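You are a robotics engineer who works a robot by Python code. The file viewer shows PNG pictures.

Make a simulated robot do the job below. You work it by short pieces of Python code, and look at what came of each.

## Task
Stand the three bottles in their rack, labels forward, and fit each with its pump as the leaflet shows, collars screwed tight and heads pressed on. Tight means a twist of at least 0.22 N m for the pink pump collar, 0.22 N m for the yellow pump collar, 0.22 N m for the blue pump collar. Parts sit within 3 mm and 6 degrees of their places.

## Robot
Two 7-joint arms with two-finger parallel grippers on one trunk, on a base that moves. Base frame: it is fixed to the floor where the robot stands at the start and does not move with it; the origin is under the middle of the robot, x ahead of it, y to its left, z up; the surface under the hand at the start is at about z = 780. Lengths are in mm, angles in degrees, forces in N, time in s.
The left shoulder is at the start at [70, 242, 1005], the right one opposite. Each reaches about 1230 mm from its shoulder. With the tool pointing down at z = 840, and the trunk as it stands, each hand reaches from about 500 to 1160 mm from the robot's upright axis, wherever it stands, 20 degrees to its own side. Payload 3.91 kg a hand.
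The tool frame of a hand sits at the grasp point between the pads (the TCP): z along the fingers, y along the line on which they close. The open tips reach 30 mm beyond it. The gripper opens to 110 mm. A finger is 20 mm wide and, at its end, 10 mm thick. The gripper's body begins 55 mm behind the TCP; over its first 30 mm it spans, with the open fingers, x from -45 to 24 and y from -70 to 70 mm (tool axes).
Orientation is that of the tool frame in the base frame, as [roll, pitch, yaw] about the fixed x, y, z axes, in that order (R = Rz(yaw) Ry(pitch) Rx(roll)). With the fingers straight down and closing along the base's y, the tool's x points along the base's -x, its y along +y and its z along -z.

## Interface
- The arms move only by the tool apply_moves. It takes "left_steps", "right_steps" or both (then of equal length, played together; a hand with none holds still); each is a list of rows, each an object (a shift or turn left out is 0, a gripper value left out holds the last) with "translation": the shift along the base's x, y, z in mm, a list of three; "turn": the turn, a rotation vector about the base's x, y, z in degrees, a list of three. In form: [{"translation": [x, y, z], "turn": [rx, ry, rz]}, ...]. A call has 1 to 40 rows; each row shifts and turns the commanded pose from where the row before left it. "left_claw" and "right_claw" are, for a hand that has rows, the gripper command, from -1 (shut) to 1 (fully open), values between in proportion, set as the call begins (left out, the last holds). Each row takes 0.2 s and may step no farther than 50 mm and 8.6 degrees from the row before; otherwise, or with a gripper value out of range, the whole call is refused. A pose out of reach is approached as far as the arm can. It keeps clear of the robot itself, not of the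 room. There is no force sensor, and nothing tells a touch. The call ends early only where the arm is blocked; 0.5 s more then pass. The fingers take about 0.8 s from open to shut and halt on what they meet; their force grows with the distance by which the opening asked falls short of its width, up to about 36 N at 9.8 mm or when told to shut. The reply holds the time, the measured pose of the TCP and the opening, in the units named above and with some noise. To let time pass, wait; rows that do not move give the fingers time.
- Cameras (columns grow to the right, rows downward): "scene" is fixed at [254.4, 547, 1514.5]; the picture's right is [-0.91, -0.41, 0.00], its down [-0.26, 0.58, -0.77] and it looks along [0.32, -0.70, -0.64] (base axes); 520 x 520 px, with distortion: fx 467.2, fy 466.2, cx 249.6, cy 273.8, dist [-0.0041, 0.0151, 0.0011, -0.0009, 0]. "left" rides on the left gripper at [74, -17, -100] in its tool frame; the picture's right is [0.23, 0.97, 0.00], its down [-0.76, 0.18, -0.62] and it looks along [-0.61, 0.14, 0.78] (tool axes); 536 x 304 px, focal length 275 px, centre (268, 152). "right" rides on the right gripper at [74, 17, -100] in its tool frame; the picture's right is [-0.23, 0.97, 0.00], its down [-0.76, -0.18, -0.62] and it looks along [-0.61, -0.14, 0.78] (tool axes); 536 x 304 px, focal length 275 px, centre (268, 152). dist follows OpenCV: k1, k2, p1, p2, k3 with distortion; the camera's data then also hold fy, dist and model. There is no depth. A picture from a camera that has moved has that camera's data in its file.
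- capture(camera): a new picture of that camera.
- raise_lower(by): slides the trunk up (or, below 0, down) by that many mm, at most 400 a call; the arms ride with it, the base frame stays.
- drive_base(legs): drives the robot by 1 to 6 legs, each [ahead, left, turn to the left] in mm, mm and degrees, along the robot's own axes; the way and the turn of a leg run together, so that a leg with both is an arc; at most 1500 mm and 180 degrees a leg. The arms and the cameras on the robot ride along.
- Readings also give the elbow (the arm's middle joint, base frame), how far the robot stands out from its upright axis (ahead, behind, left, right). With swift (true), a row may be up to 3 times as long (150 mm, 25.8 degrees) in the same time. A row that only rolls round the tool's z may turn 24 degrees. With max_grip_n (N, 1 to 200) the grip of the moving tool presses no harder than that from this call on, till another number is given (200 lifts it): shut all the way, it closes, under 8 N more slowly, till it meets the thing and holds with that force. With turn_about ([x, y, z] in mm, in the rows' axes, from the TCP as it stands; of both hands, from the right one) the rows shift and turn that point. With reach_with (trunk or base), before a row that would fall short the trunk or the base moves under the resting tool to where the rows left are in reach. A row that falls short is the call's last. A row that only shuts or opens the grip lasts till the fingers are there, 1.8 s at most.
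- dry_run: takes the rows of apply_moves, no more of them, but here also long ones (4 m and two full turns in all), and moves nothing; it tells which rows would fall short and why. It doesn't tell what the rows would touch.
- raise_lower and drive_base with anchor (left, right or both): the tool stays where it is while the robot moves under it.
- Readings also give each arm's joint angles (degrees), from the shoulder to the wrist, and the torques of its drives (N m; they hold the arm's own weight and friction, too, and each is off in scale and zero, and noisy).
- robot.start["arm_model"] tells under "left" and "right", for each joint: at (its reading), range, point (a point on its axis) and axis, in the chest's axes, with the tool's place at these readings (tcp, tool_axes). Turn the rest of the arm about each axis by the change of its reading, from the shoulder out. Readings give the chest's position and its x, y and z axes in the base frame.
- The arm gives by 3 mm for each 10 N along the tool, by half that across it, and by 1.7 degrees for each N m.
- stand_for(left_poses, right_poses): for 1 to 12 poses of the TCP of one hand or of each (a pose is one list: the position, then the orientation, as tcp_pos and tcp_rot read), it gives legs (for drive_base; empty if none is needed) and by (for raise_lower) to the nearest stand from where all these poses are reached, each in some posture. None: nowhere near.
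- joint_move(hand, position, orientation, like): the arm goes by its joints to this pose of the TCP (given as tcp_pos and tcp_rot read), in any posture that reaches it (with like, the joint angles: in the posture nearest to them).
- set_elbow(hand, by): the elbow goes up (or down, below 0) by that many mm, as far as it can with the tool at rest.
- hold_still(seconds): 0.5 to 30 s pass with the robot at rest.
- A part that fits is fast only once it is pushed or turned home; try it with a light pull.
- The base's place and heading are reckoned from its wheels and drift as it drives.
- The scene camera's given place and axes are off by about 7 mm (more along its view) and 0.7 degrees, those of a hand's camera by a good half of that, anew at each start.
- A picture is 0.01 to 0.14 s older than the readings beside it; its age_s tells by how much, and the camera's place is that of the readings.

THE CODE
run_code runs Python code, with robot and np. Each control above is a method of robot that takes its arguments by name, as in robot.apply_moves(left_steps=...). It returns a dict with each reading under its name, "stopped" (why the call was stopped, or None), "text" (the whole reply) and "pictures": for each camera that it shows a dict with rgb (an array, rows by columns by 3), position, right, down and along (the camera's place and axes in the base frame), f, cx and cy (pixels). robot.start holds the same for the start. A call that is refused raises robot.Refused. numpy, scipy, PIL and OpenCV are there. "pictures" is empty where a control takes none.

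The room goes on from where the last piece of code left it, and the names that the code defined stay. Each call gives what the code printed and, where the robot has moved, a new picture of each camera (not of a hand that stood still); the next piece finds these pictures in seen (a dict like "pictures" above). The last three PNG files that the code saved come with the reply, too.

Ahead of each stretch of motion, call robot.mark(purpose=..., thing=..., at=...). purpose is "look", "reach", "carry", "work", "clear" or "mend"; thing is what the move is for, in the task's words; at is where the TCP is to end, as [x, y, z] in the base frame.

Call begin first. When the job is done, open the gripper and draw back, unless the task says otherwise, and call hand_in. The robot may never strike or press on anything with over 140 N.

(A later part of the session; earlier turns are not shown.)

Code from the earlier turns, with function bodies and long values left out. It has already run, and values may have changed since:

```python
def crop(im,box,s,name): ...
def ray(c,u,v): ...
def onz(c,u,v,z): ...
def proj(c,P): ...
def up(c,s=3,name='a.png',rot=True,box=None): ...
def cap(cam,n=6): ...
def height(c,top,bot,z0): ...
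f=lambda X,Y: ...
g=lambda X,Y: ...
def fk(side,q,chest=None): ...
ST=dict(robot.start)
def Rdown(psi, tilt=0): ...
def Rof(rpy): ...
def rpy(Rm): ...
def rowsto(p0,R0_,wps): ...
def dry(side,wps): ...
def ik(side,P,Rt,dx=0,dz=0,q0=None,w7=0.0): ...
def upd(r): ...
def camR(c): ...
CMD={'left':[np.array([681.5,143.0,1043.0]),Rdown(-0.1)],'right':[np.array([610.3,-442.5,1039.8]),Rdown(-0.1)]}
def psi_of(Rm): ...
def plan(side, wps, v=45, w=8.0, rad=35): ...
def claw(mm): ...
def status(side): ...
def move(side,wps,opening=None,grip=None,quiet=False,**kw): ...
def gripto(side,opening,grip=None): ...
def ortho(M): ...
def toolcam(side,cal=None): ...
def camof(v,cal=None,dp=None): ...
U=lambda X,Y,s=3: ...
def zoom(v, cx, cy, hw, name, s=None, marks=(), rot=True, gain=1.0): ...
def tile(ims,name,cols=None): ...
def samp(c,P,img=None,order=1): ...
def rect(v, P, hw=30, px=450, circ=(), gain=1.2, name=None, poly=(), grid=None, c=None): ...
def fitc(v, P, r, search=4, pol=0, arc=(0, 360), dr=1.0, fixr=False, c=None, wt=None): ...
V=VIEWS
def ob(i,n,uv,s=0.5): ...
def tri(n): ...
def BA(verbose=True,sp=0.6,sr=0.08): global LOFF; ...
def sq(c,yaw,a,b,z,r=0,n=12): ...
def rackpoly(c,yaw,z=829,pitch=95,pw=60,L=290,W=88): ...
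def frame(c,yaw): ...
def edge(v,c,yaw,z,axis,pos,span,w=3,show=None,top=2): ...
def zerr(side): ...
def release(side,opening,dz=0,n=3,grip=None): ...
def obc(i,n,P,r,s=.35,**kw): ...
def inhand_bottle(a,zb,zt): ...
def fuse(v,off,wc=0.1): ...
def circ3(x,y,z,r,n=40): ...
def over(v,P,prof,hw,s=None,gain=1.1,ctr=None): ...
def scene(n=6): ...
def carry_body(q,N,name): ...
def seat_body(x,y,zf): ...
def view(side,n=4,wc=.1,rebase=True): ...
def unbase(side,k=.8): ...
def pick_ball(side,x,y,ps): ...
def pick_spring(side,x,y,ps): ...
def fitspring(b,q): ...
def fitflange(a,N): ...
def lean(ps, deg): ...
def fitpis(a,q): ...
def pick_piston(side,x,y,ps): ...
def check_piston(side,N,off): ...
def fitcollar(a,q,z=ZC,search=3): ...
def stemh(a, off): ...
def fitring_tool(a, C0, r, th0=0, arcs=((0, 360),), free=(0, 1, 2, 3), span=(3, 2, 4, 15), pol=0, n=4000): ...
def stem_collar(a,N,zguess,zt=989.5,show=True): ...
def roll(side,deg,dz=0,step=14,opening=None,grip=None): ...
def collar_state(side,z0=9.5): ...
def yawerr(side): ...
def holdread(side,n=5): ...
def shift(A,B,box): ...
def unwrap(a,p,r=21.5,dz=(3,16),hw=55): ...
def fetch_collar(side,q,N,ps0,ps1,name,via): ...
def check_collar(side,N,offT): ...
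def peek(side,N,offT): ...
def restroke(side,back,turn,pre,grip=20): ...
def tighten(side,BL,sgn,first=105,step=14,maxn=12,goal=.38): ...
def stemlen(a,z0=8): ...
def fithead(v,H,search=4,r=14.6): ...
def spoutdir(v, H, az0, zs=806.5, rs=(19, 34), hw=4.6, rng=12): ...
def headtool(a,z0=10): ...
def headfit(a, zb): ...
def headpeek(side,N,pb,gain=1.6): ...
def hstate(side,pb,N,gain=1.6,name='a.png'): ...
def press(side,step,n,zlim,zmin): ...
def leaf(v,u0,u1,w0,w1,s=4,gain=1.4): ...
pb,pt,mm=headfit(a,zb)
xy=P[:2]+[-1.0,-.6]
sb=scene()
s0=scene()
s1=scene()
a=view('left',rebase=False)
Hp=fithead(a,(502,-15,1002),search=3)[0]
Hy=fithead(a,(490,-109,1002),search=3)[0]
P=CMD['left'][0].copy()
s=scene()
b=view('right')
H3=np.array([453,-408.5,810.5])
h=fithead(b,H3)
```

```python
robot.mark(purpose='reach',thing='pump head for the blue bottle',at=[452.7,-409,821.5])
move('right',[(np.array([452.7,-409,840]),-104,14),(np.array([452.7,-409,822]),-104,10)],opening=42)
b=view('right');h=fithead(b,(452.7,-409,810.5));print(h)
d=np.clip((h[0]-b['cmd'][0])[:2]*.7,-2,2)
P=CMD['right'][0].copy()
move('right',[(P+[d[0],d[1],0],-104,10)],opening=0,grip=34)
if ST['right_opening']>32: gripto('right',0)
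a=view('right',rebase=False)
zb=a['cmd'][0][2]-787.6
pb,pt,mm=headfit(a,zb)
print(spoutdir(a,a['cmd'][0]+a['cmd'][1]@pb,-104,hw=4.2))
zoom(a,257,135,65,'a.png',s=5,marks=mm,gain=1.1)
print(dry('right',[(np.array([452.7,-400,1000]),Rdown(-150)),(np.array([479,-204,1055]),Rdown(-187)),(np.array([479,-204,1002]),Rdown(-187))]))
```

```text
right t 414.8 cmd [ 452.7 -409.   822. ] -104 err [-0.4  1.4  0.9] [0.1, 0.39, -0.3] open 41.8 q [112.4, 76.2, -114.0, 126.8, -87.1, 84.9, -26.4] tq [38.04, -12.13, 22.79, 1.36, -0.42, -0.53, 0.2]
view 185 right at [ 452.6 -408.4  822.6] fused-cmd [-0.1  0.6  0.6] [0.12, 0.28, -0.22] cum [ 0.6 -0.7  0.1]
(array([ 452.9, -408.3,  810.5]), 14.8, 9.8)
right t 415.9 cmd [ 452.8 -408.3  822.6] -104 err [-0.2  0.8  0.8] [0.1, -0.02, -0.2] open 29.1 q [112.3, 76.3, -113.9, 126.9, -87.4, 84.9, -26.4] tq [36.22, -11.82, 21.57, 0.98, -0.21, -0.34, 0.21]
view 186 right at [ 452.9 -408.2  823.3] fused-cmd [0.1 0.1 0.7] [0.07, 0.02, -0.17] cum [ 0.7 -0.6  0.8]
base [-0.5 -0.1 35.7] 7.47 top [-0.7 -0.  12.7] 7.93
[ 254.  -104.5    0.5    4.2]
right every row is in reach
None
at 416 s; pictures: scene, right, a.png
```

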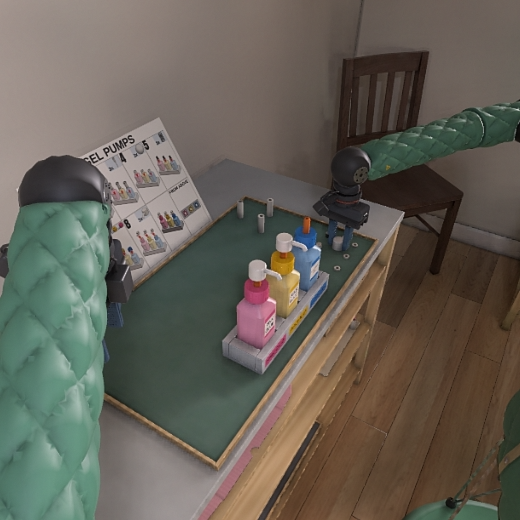

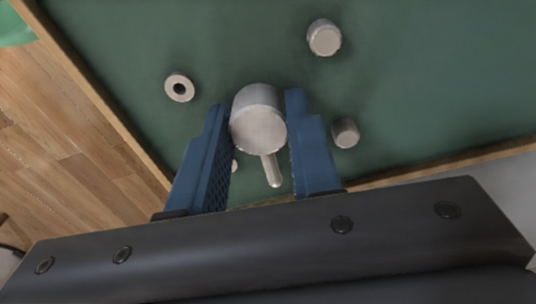

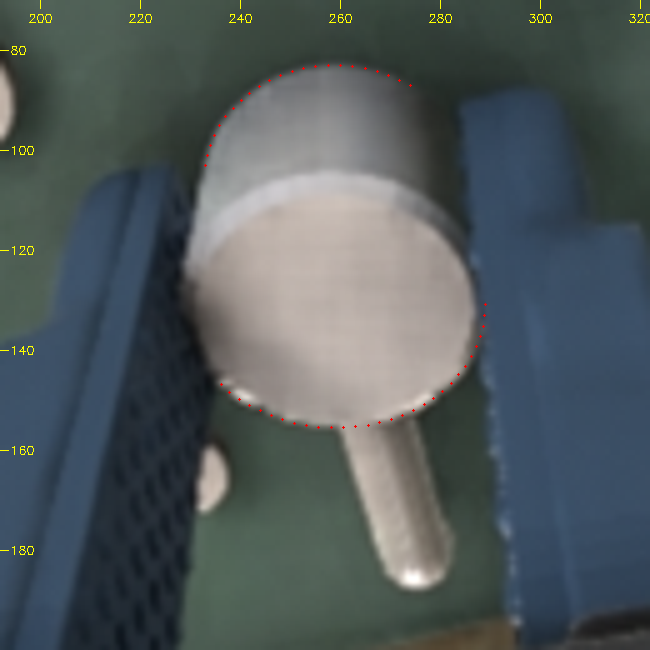

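```python
robot.mark(purpose='carry',thing='pump head for the blue bottle',at=[479,-204,1015])
unbase('right')
move('right',[(np.array([453,-405,940]),-125,38),(np.array([465,-300,1060]),-168,42),(np.array([479,-204,1057]),-186.5,30),(np.array([479,-204,1031]),-186.5,12)],rad=25)
b,col,Hb=headpeek('right',(478.5,-204),pb,gain=1.2)
print(spoutdir(b,Hb,173,zs=Hb[2]+19.5,hw=4.2))
```

```text
right t 419.2 cmd [ 479. -204. 1031.] -186.5 err [0.9 0.7 0.4] [-0.18, 0.22, -0.2] open 29.1 q [127.1, 51.5, -107.5, 121.2, -64.8, 89.2, 72.6] tq [50.86, -11.62, 22.17, -5.63, -0.44, -0.59, 0.13]
view 187 right at [ 479.6 -204.5 1031.2] fused-cmd [ 0.6 -0.5  0.2] [-0.18, 0.18, -0.13] cum [ 0.7 -0.6  0.2]
head base [ 479.  -204.4  995.5] collar (array([ 478.3, -203.8,  956. ]), 21.1, 4.5) hole (array([ 478.5, -203.5,  956. ]), 6.9, 5.4) d [-0.7  0.7]
[422.1 173.    0.5   4.2]
at 419 s; pictures: scene, right, a.png
```

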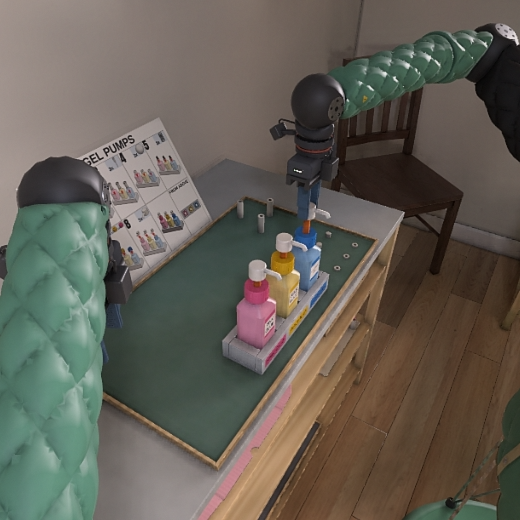

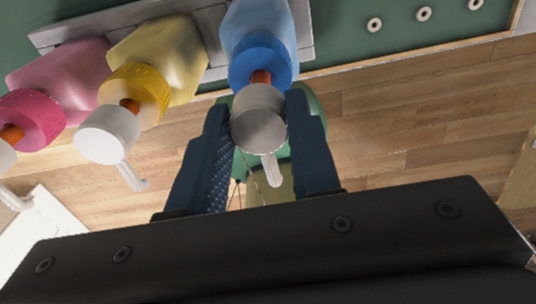

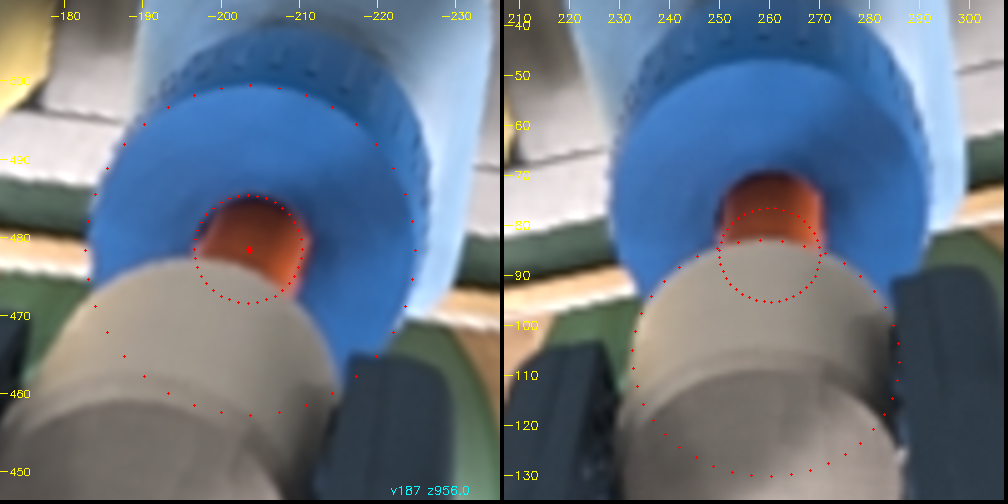

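```python
P=CMD['right'][0].copy();xy=P[:2]+[-.6,.2]
robot.mark(purpose='work',thing='pump head on the blue bottle',at=[xy[0],xy[1],1015])
sb=scene()
move('right',[(np.array([*xy,1028.5]),-186.5,3),(np.array([*xy,1018.5]),-186.5,4)])
if zerr('right')<2.2:
    move('right',[(np.array([*xy,1005.5]),-186.5,4)])
im=hstate('right',pb,(478.4,-204),gain=1.2)
s0=scene();zoom(s0,308,235,35,'b.png',s=10)
```

```text
right t 420.5 cmd [ 479.  -204.3 1018.5] -186.5 err [0.6 0.9 0.5] [-0.18, 0.22, -0.1] open 29.1 q [126.2, 51.7, -107.8, 121.9, -65.9, 88.4, 72.9] tq [50.41, -10.23, 20.76, -4.67, -0.42, -0.46, 0.16]
right t 421.6 cmd [ 479.  -204.3 1005.5] -186.5 err [0.  0.8 9.5] [-0.01, -0.1, -0.2] open 29.1 q [125.7, 51.8, -107.8, 122.0, -66.5, 88.0, 73.0] tq [34.48, -12.6, 9.92, -0.63, -0.47, -0.6, 0.11]
view 189 right at [ 478.9 -204.3 1014.2] fused-cmd [-0.1 -0.   8.7] [-0.05, -0.08, -0.13] cum [ 0.6 -0.6  8.9]
base [-0.3 -0.  35.7] 8.34 top [ 0.2 -0.9 12.7] 6.02
zerr 9.5 head base [ 478.6 -204.2  978.5] collar (array([ 477.9, -204. ,  956. ]), 21.1, 3.4)
at 422 s; pictures: scene, right, a.png, b.png
```

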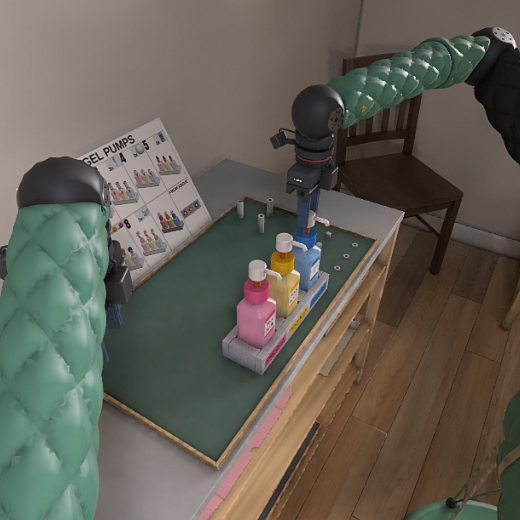

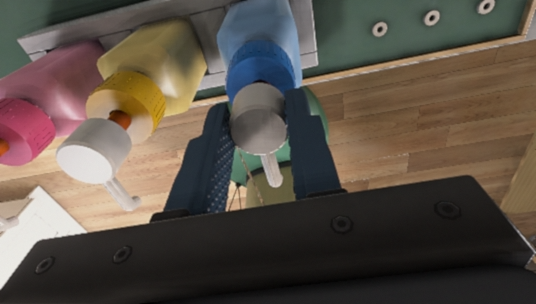

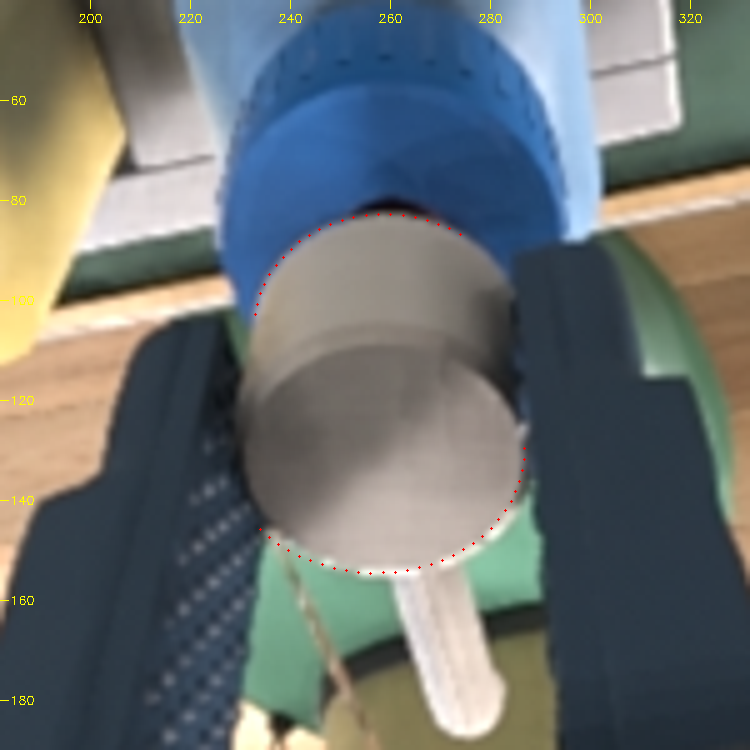

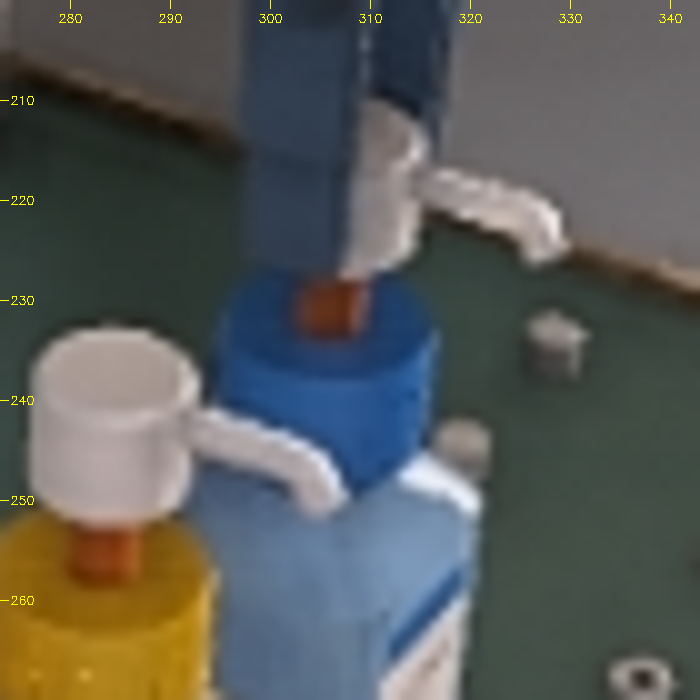

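```python
move('right',[(np.array([xy[0]+.4,xy[1],1021.3]),-186.5,7)])
s1=scene()
print('collar',shift(s0,s1,(303,236,320,244)),'label',shift(s0,s1,(308,254,321,283)),'spout',shift(s0,s1,(314,213,332,227)),'rack',shift(s0,s1,(222,345,262,368)))
tile([zoom(s0,310,250,45,None,s=6),zoom(s1,310,250,45,None,s=6)],'a.png',2)
```

```text
right t 422.9 cmd [ 479.4 -204.3 1021.3] -186.5 err [ 0.8 -0.1  0.5] [-0.28, 0.23, -0.1] open 29.1 q [126.6, 51.7, -108.1, 121.8, -65.7, 88.4, 72.7] tq [50.63, -11.99, 22.27, -5.18, -0.38, -0.39, 0.22]
collar ([0.25, -0.52], 0.822) label ([0.37, -1.19], 0.938) spout ([0.66, -2.79], 0.829) rack ([-0.06, -0.06], 0.99)
at 423 s; pictures: scene, right, a.png
```

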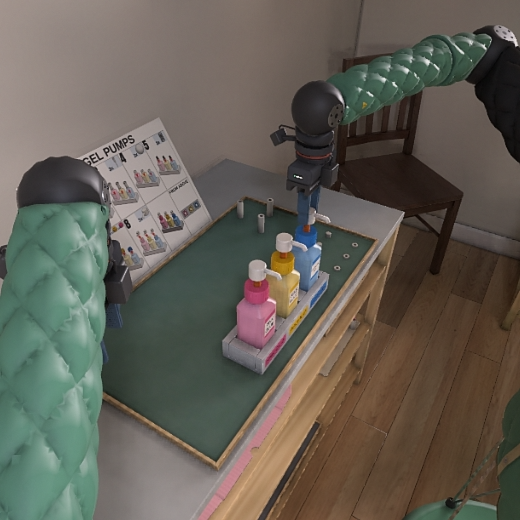

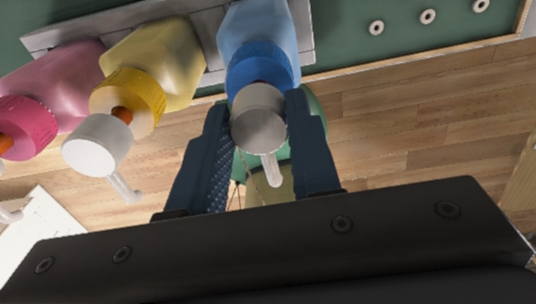

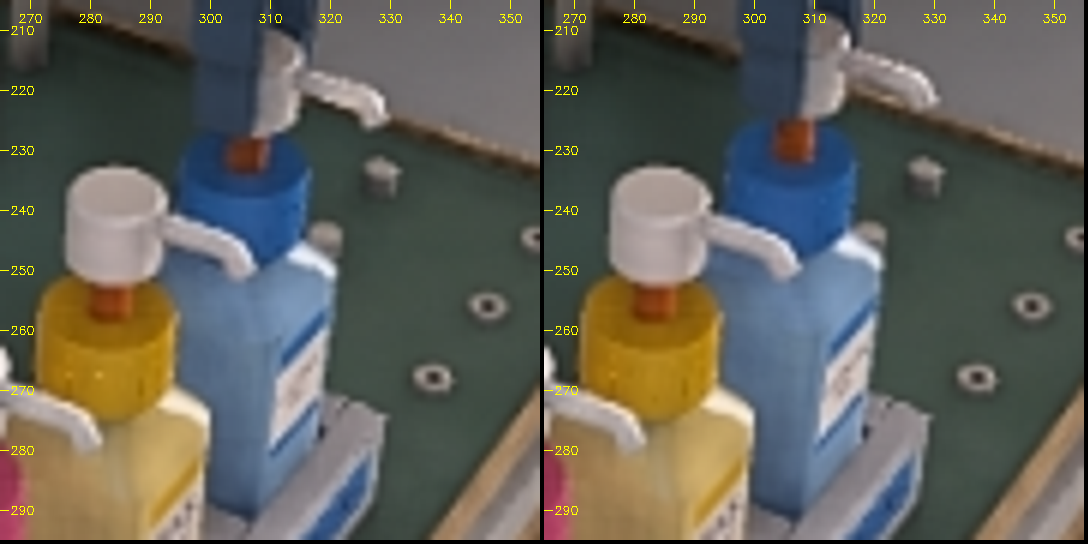

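```python
move('right',[(np.array([xy[0]+.7,xy[1]+.3,1013.6]),-186.5,4)])
robot.mark(purpose='clear',thing='pump head on the blue bottle',at=[480,-204,1075])
release('right',50,0,n=2)
a=view('right',rebase=False)
P=CMD['right'][0].copy()
move('right',[(np.array([P[0],P[1],1075]),-186.5,25)])
b=view('right',rebase=False)
for v in (a,b):
    for nm,Nn in [('blue',(479,-204)),('yellow',(491,-109)),('pink',(502,-15))]:
        try:
            Hh=fithead(v,(*Nn,1002),search=4);print(v['id'],nm,Hh,spoutdir(v,Hh[0],173,zs=997.5,hw=4.2))
        except Exception as e: print(nm,e)
s=scene()
print('blue back',shift(sb,s,(308,254,321,283)))
tile([rect(b,(480,-130,1002),130,800,gain=1.2)],'a.png')
zoom(s,280,285,85,'b.png',s=6)
```

```text
right t 423.7 cmd [ 479.7 -204.  1013.6] -186.5 err [0.8 0.1 1.8] [-0.29, 0.13, -0.1] open 29.1 q [126.1, 51.6, -108.2, 122.0, -66.2, 88.0, 72.9] tq [48.57, -11.21, 19.98, -4.49, -0.29, -0.41, 0.24]
right t 424.5 cmd [ 479.7 -204.  1013.6] -186.5 err [1.5 1.3 0.8] [-0.29, 0.13, -0.1] open 50.3 q [126.0, 51.6, -108.2, 122.0, -66.3, 87.9, 72.9] tq [50.69, -10.8, 22.47, -5.57, -0.45, -0.42, 0.13]
view 192 right at [ 480.6 -203.8 1014.2] fused-cmd [1.  0.1 0.6] [-0.19, 0.09, -0.06] cum [ 1.7 -0.5  0.8]
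right t 425.7 cmd [ 479.7 -204.  1075. ] -186.5 err [ 0.3  2.3 -0.1] [-0.29, 0.13, -0.1] open 50.3 q [129.3, 50.8, -105.7, 118.8, -61.9, 92.1, 71.6] tq [49.63, -13.18, 21.67, -5.09, -0.42, -0.41, 0.31]
view 193 right at [ 480.1 -203.2 1075.3] fused-cmd [0.4 0.7 0.3] [-0.18, 0.09, -0.08] cum [1.1 0.1 0.5]
192 blue (array([ 478. , -204.3, 1002. ]), 13.69, 5.0) [425.5 174.    0.    4.2]
192 yellow (array([ 489.1, -109.2, 1002. ]), 13.64, 5.9) [ 49.  173.5   0.5   3.7]
192 pink (array([ 497.2,  -19.8, 1002. ]), 12.76, 0.0) [ 45.  180.   -2.2   3.7]
193 blue (array([ 478.9, -203.8, 1002. ]), 15.17, 9.4) [221.9 174.   -0.2   4.2]
193 yellow (array([ 488.3, -108.1, 1002. ]), 13.6, 6.4) [ 87.3 173.5   1.2   3.7]
193 pink (array([ 498.2,  -16.8, 1002. ]), 14.46, 1.6) [ 88.1 173.5  -1.8   3.7]
blue back ([0.22, -0.08], 0.965)
at 426 s; pictures: scene, right, a.png, b.png
```

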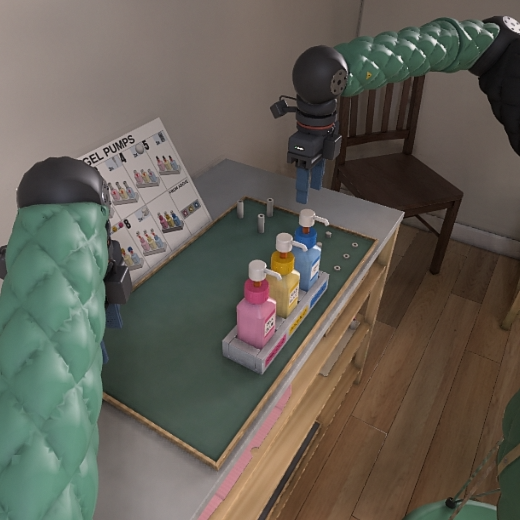

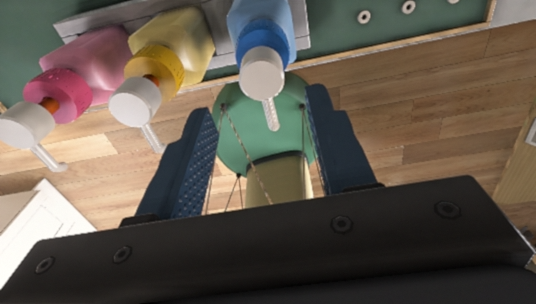

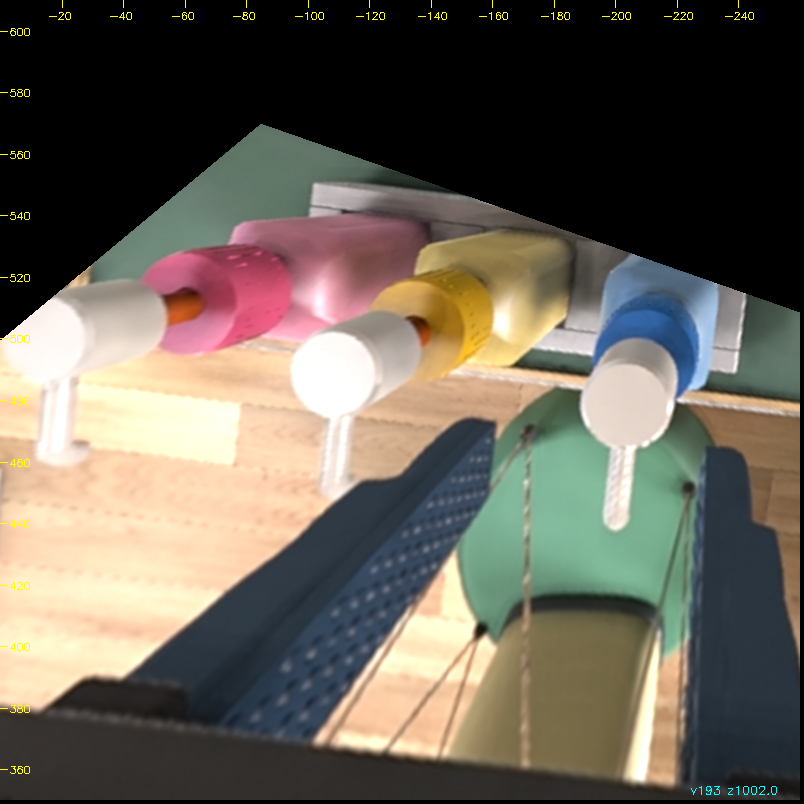

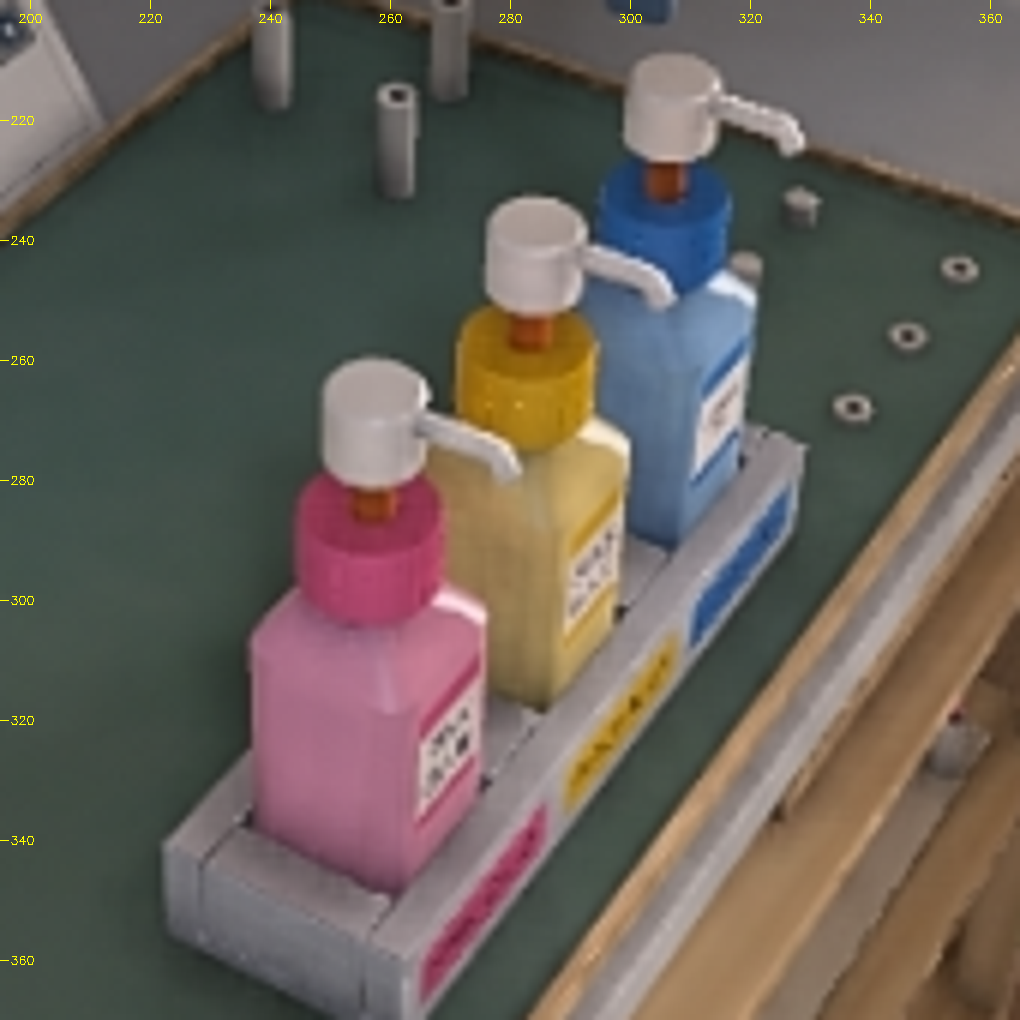

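```python
def sqp(c,h,yaw,z):
    R2=np.array([[np.cos(np.radians(yaw)),-np.sin(np.radians(yaw))],[np.sin(np.radians(yaw)),np.cos(np.radians(yaw))]])
    t=np.linspace(-h,h,15);Q=np.r_[np.c_[t,0*t+h],np.c_[t,0*t-h],np.c_[0*t+h,t],np.c_[0*t-h,t]]@R2.T+np.array(c[:2])
    return np.c_[Q,0*Q[:,0]+z]
ims=[]
for v,Nn in [(V[192],(479.5,-204)),(V[192],(491,-109.5)),(V[193],(503,-15)),(V[182],(479.5,-204)),(V[182],(491,-109.5)),(V[182],(503,-15))]:
    ims.append(rect(v,(*Nn,830.5),50,500,gain=1.25 if v['side']=='right' else 1.9,poly=[sqp(Nn,30,-7,830.5)]))
tile(ims,'a.png',3)
```

```text
at 426 s; pictures: a.png
```

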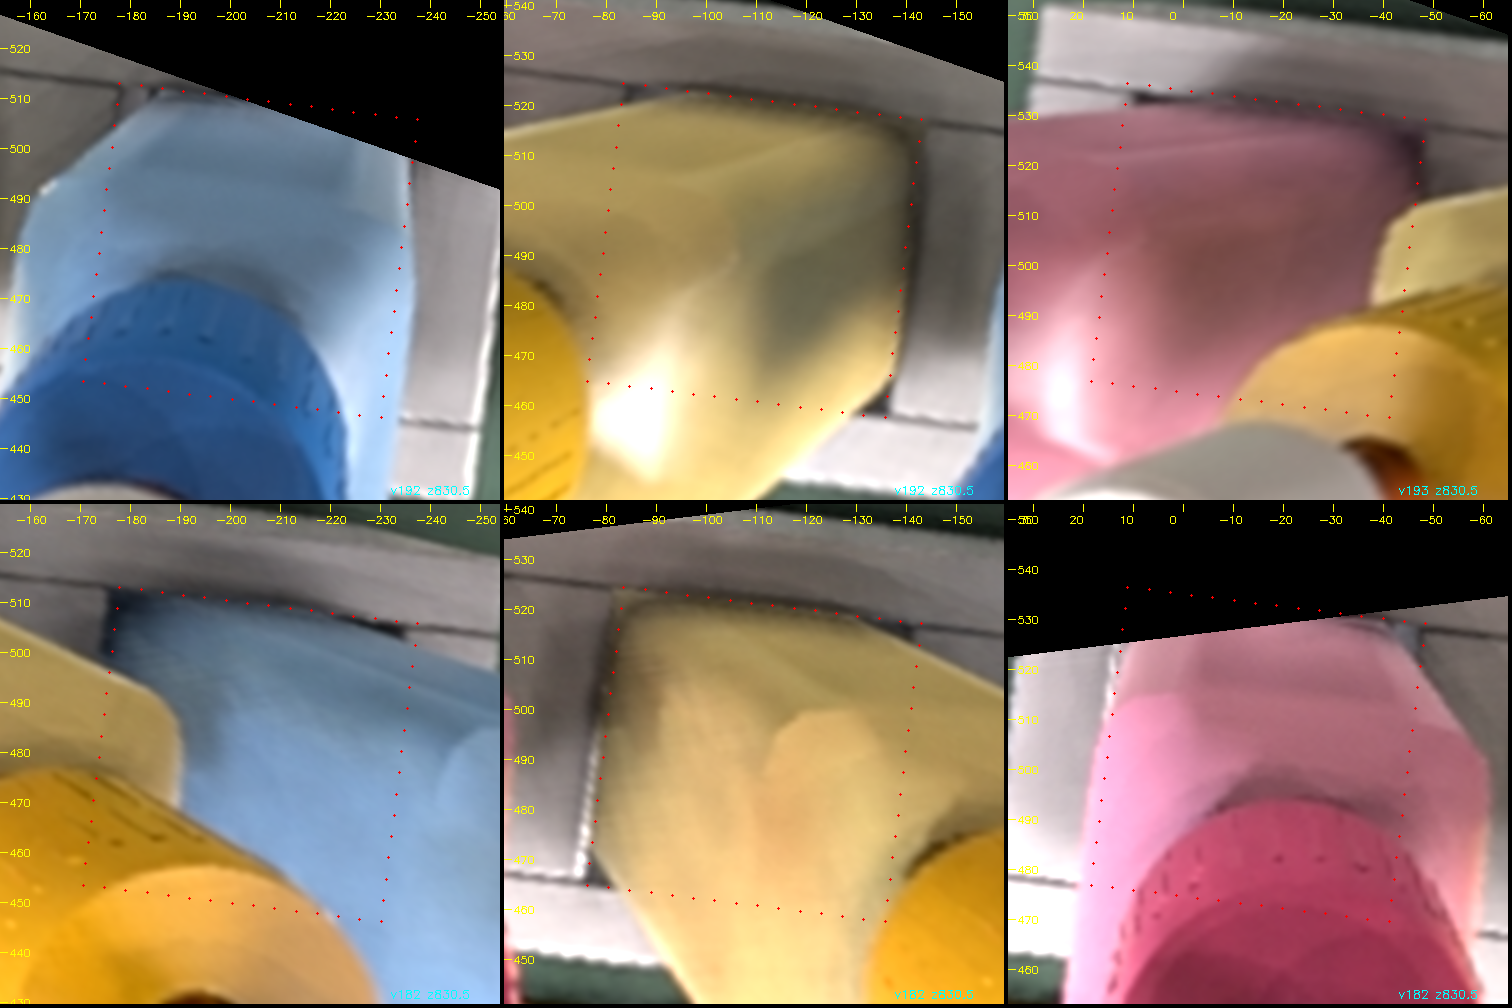

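```python
robot.mark(purpose='clear',thing='pump head on the blue bottle',at=[500,-420,1100])
move('right',[(np.array([500,-420,1100]),-170,42)],opening=80)
s5=scene()
print('bottles',shift(s,s5,(236,255,330,345)))
print('rack vs start of assembly',shift(V[31],s5,(222,350,262,372)))
print('washers',shift(V[153],s5,(330,252,362,275)),'holders',shift(V[153],s5,(232,192,280,238)))
zoom(s5,290,275,105,'a.png',s=5)
```

```text
right t 427.7 cmd [ 500. -420. 1100.] -170 err [-1.2  0.6  0.2] [0.2, 0.03, -0.1] open 79.9 q [130.2, 67.9, -105.3, 111.8, -68.0, 104.6, 34.9] tq [43.9, -21.28, 23.12, -4.33, -0.41, -0.33, 0.37]
bottles ([-0.01, -0.01], 0.964)
rack vs start of assembly ([-0.25, -0.1], 0.992)
washers ([0.05, -0.02], 0.976) holders ([-0.1, -0.22], 0.945)
at 428 s; pictures: scene, right, a.png
```

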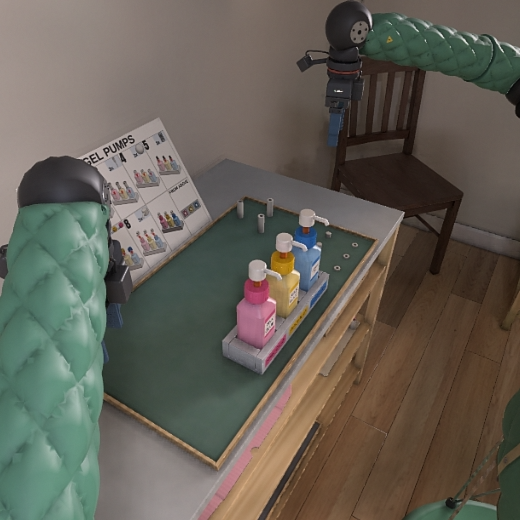

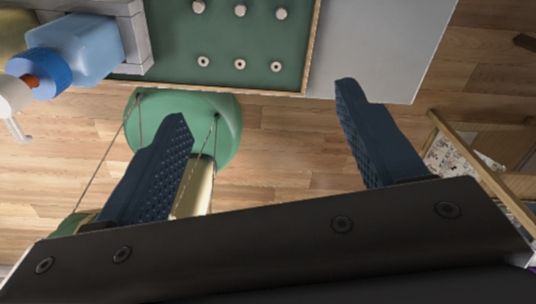

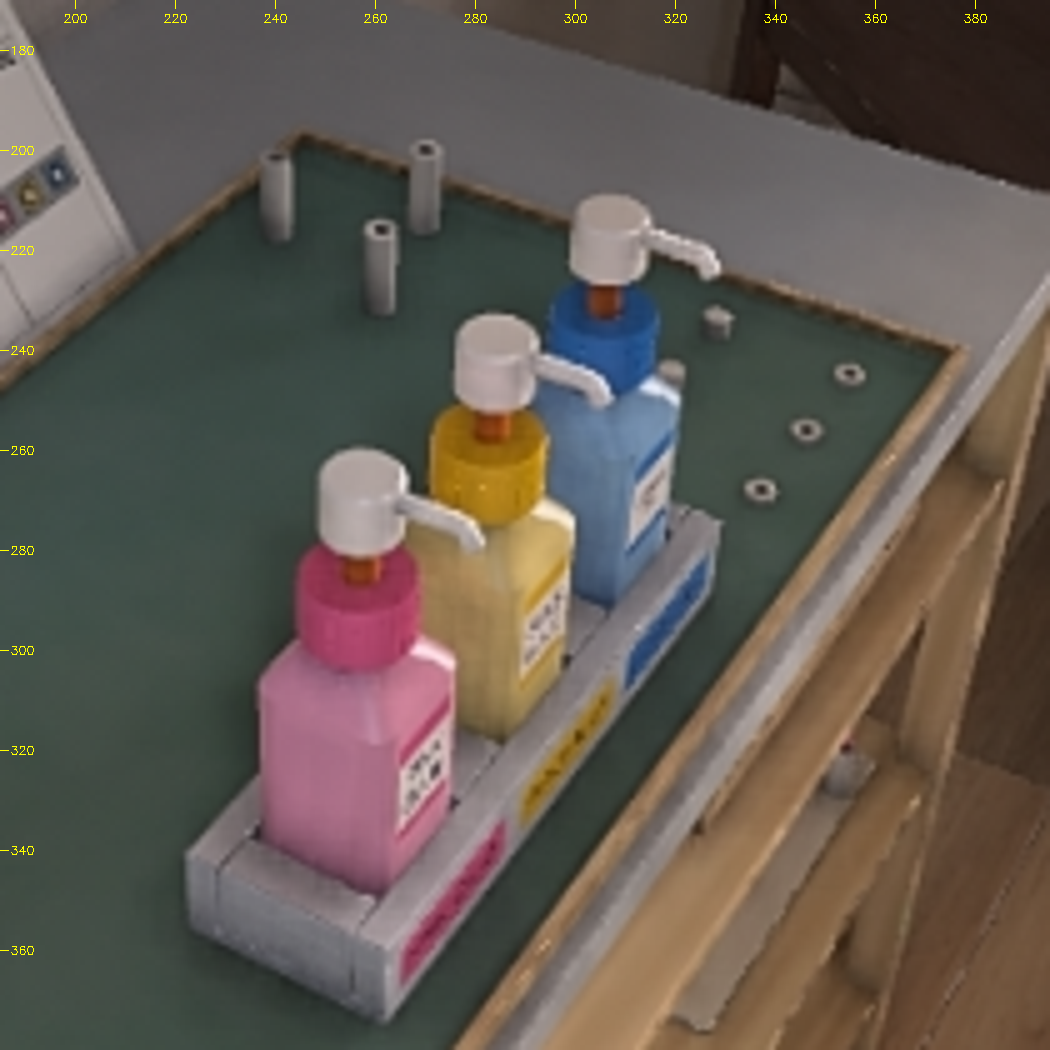

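Request:
hand_in()

```text
Handed in.
```

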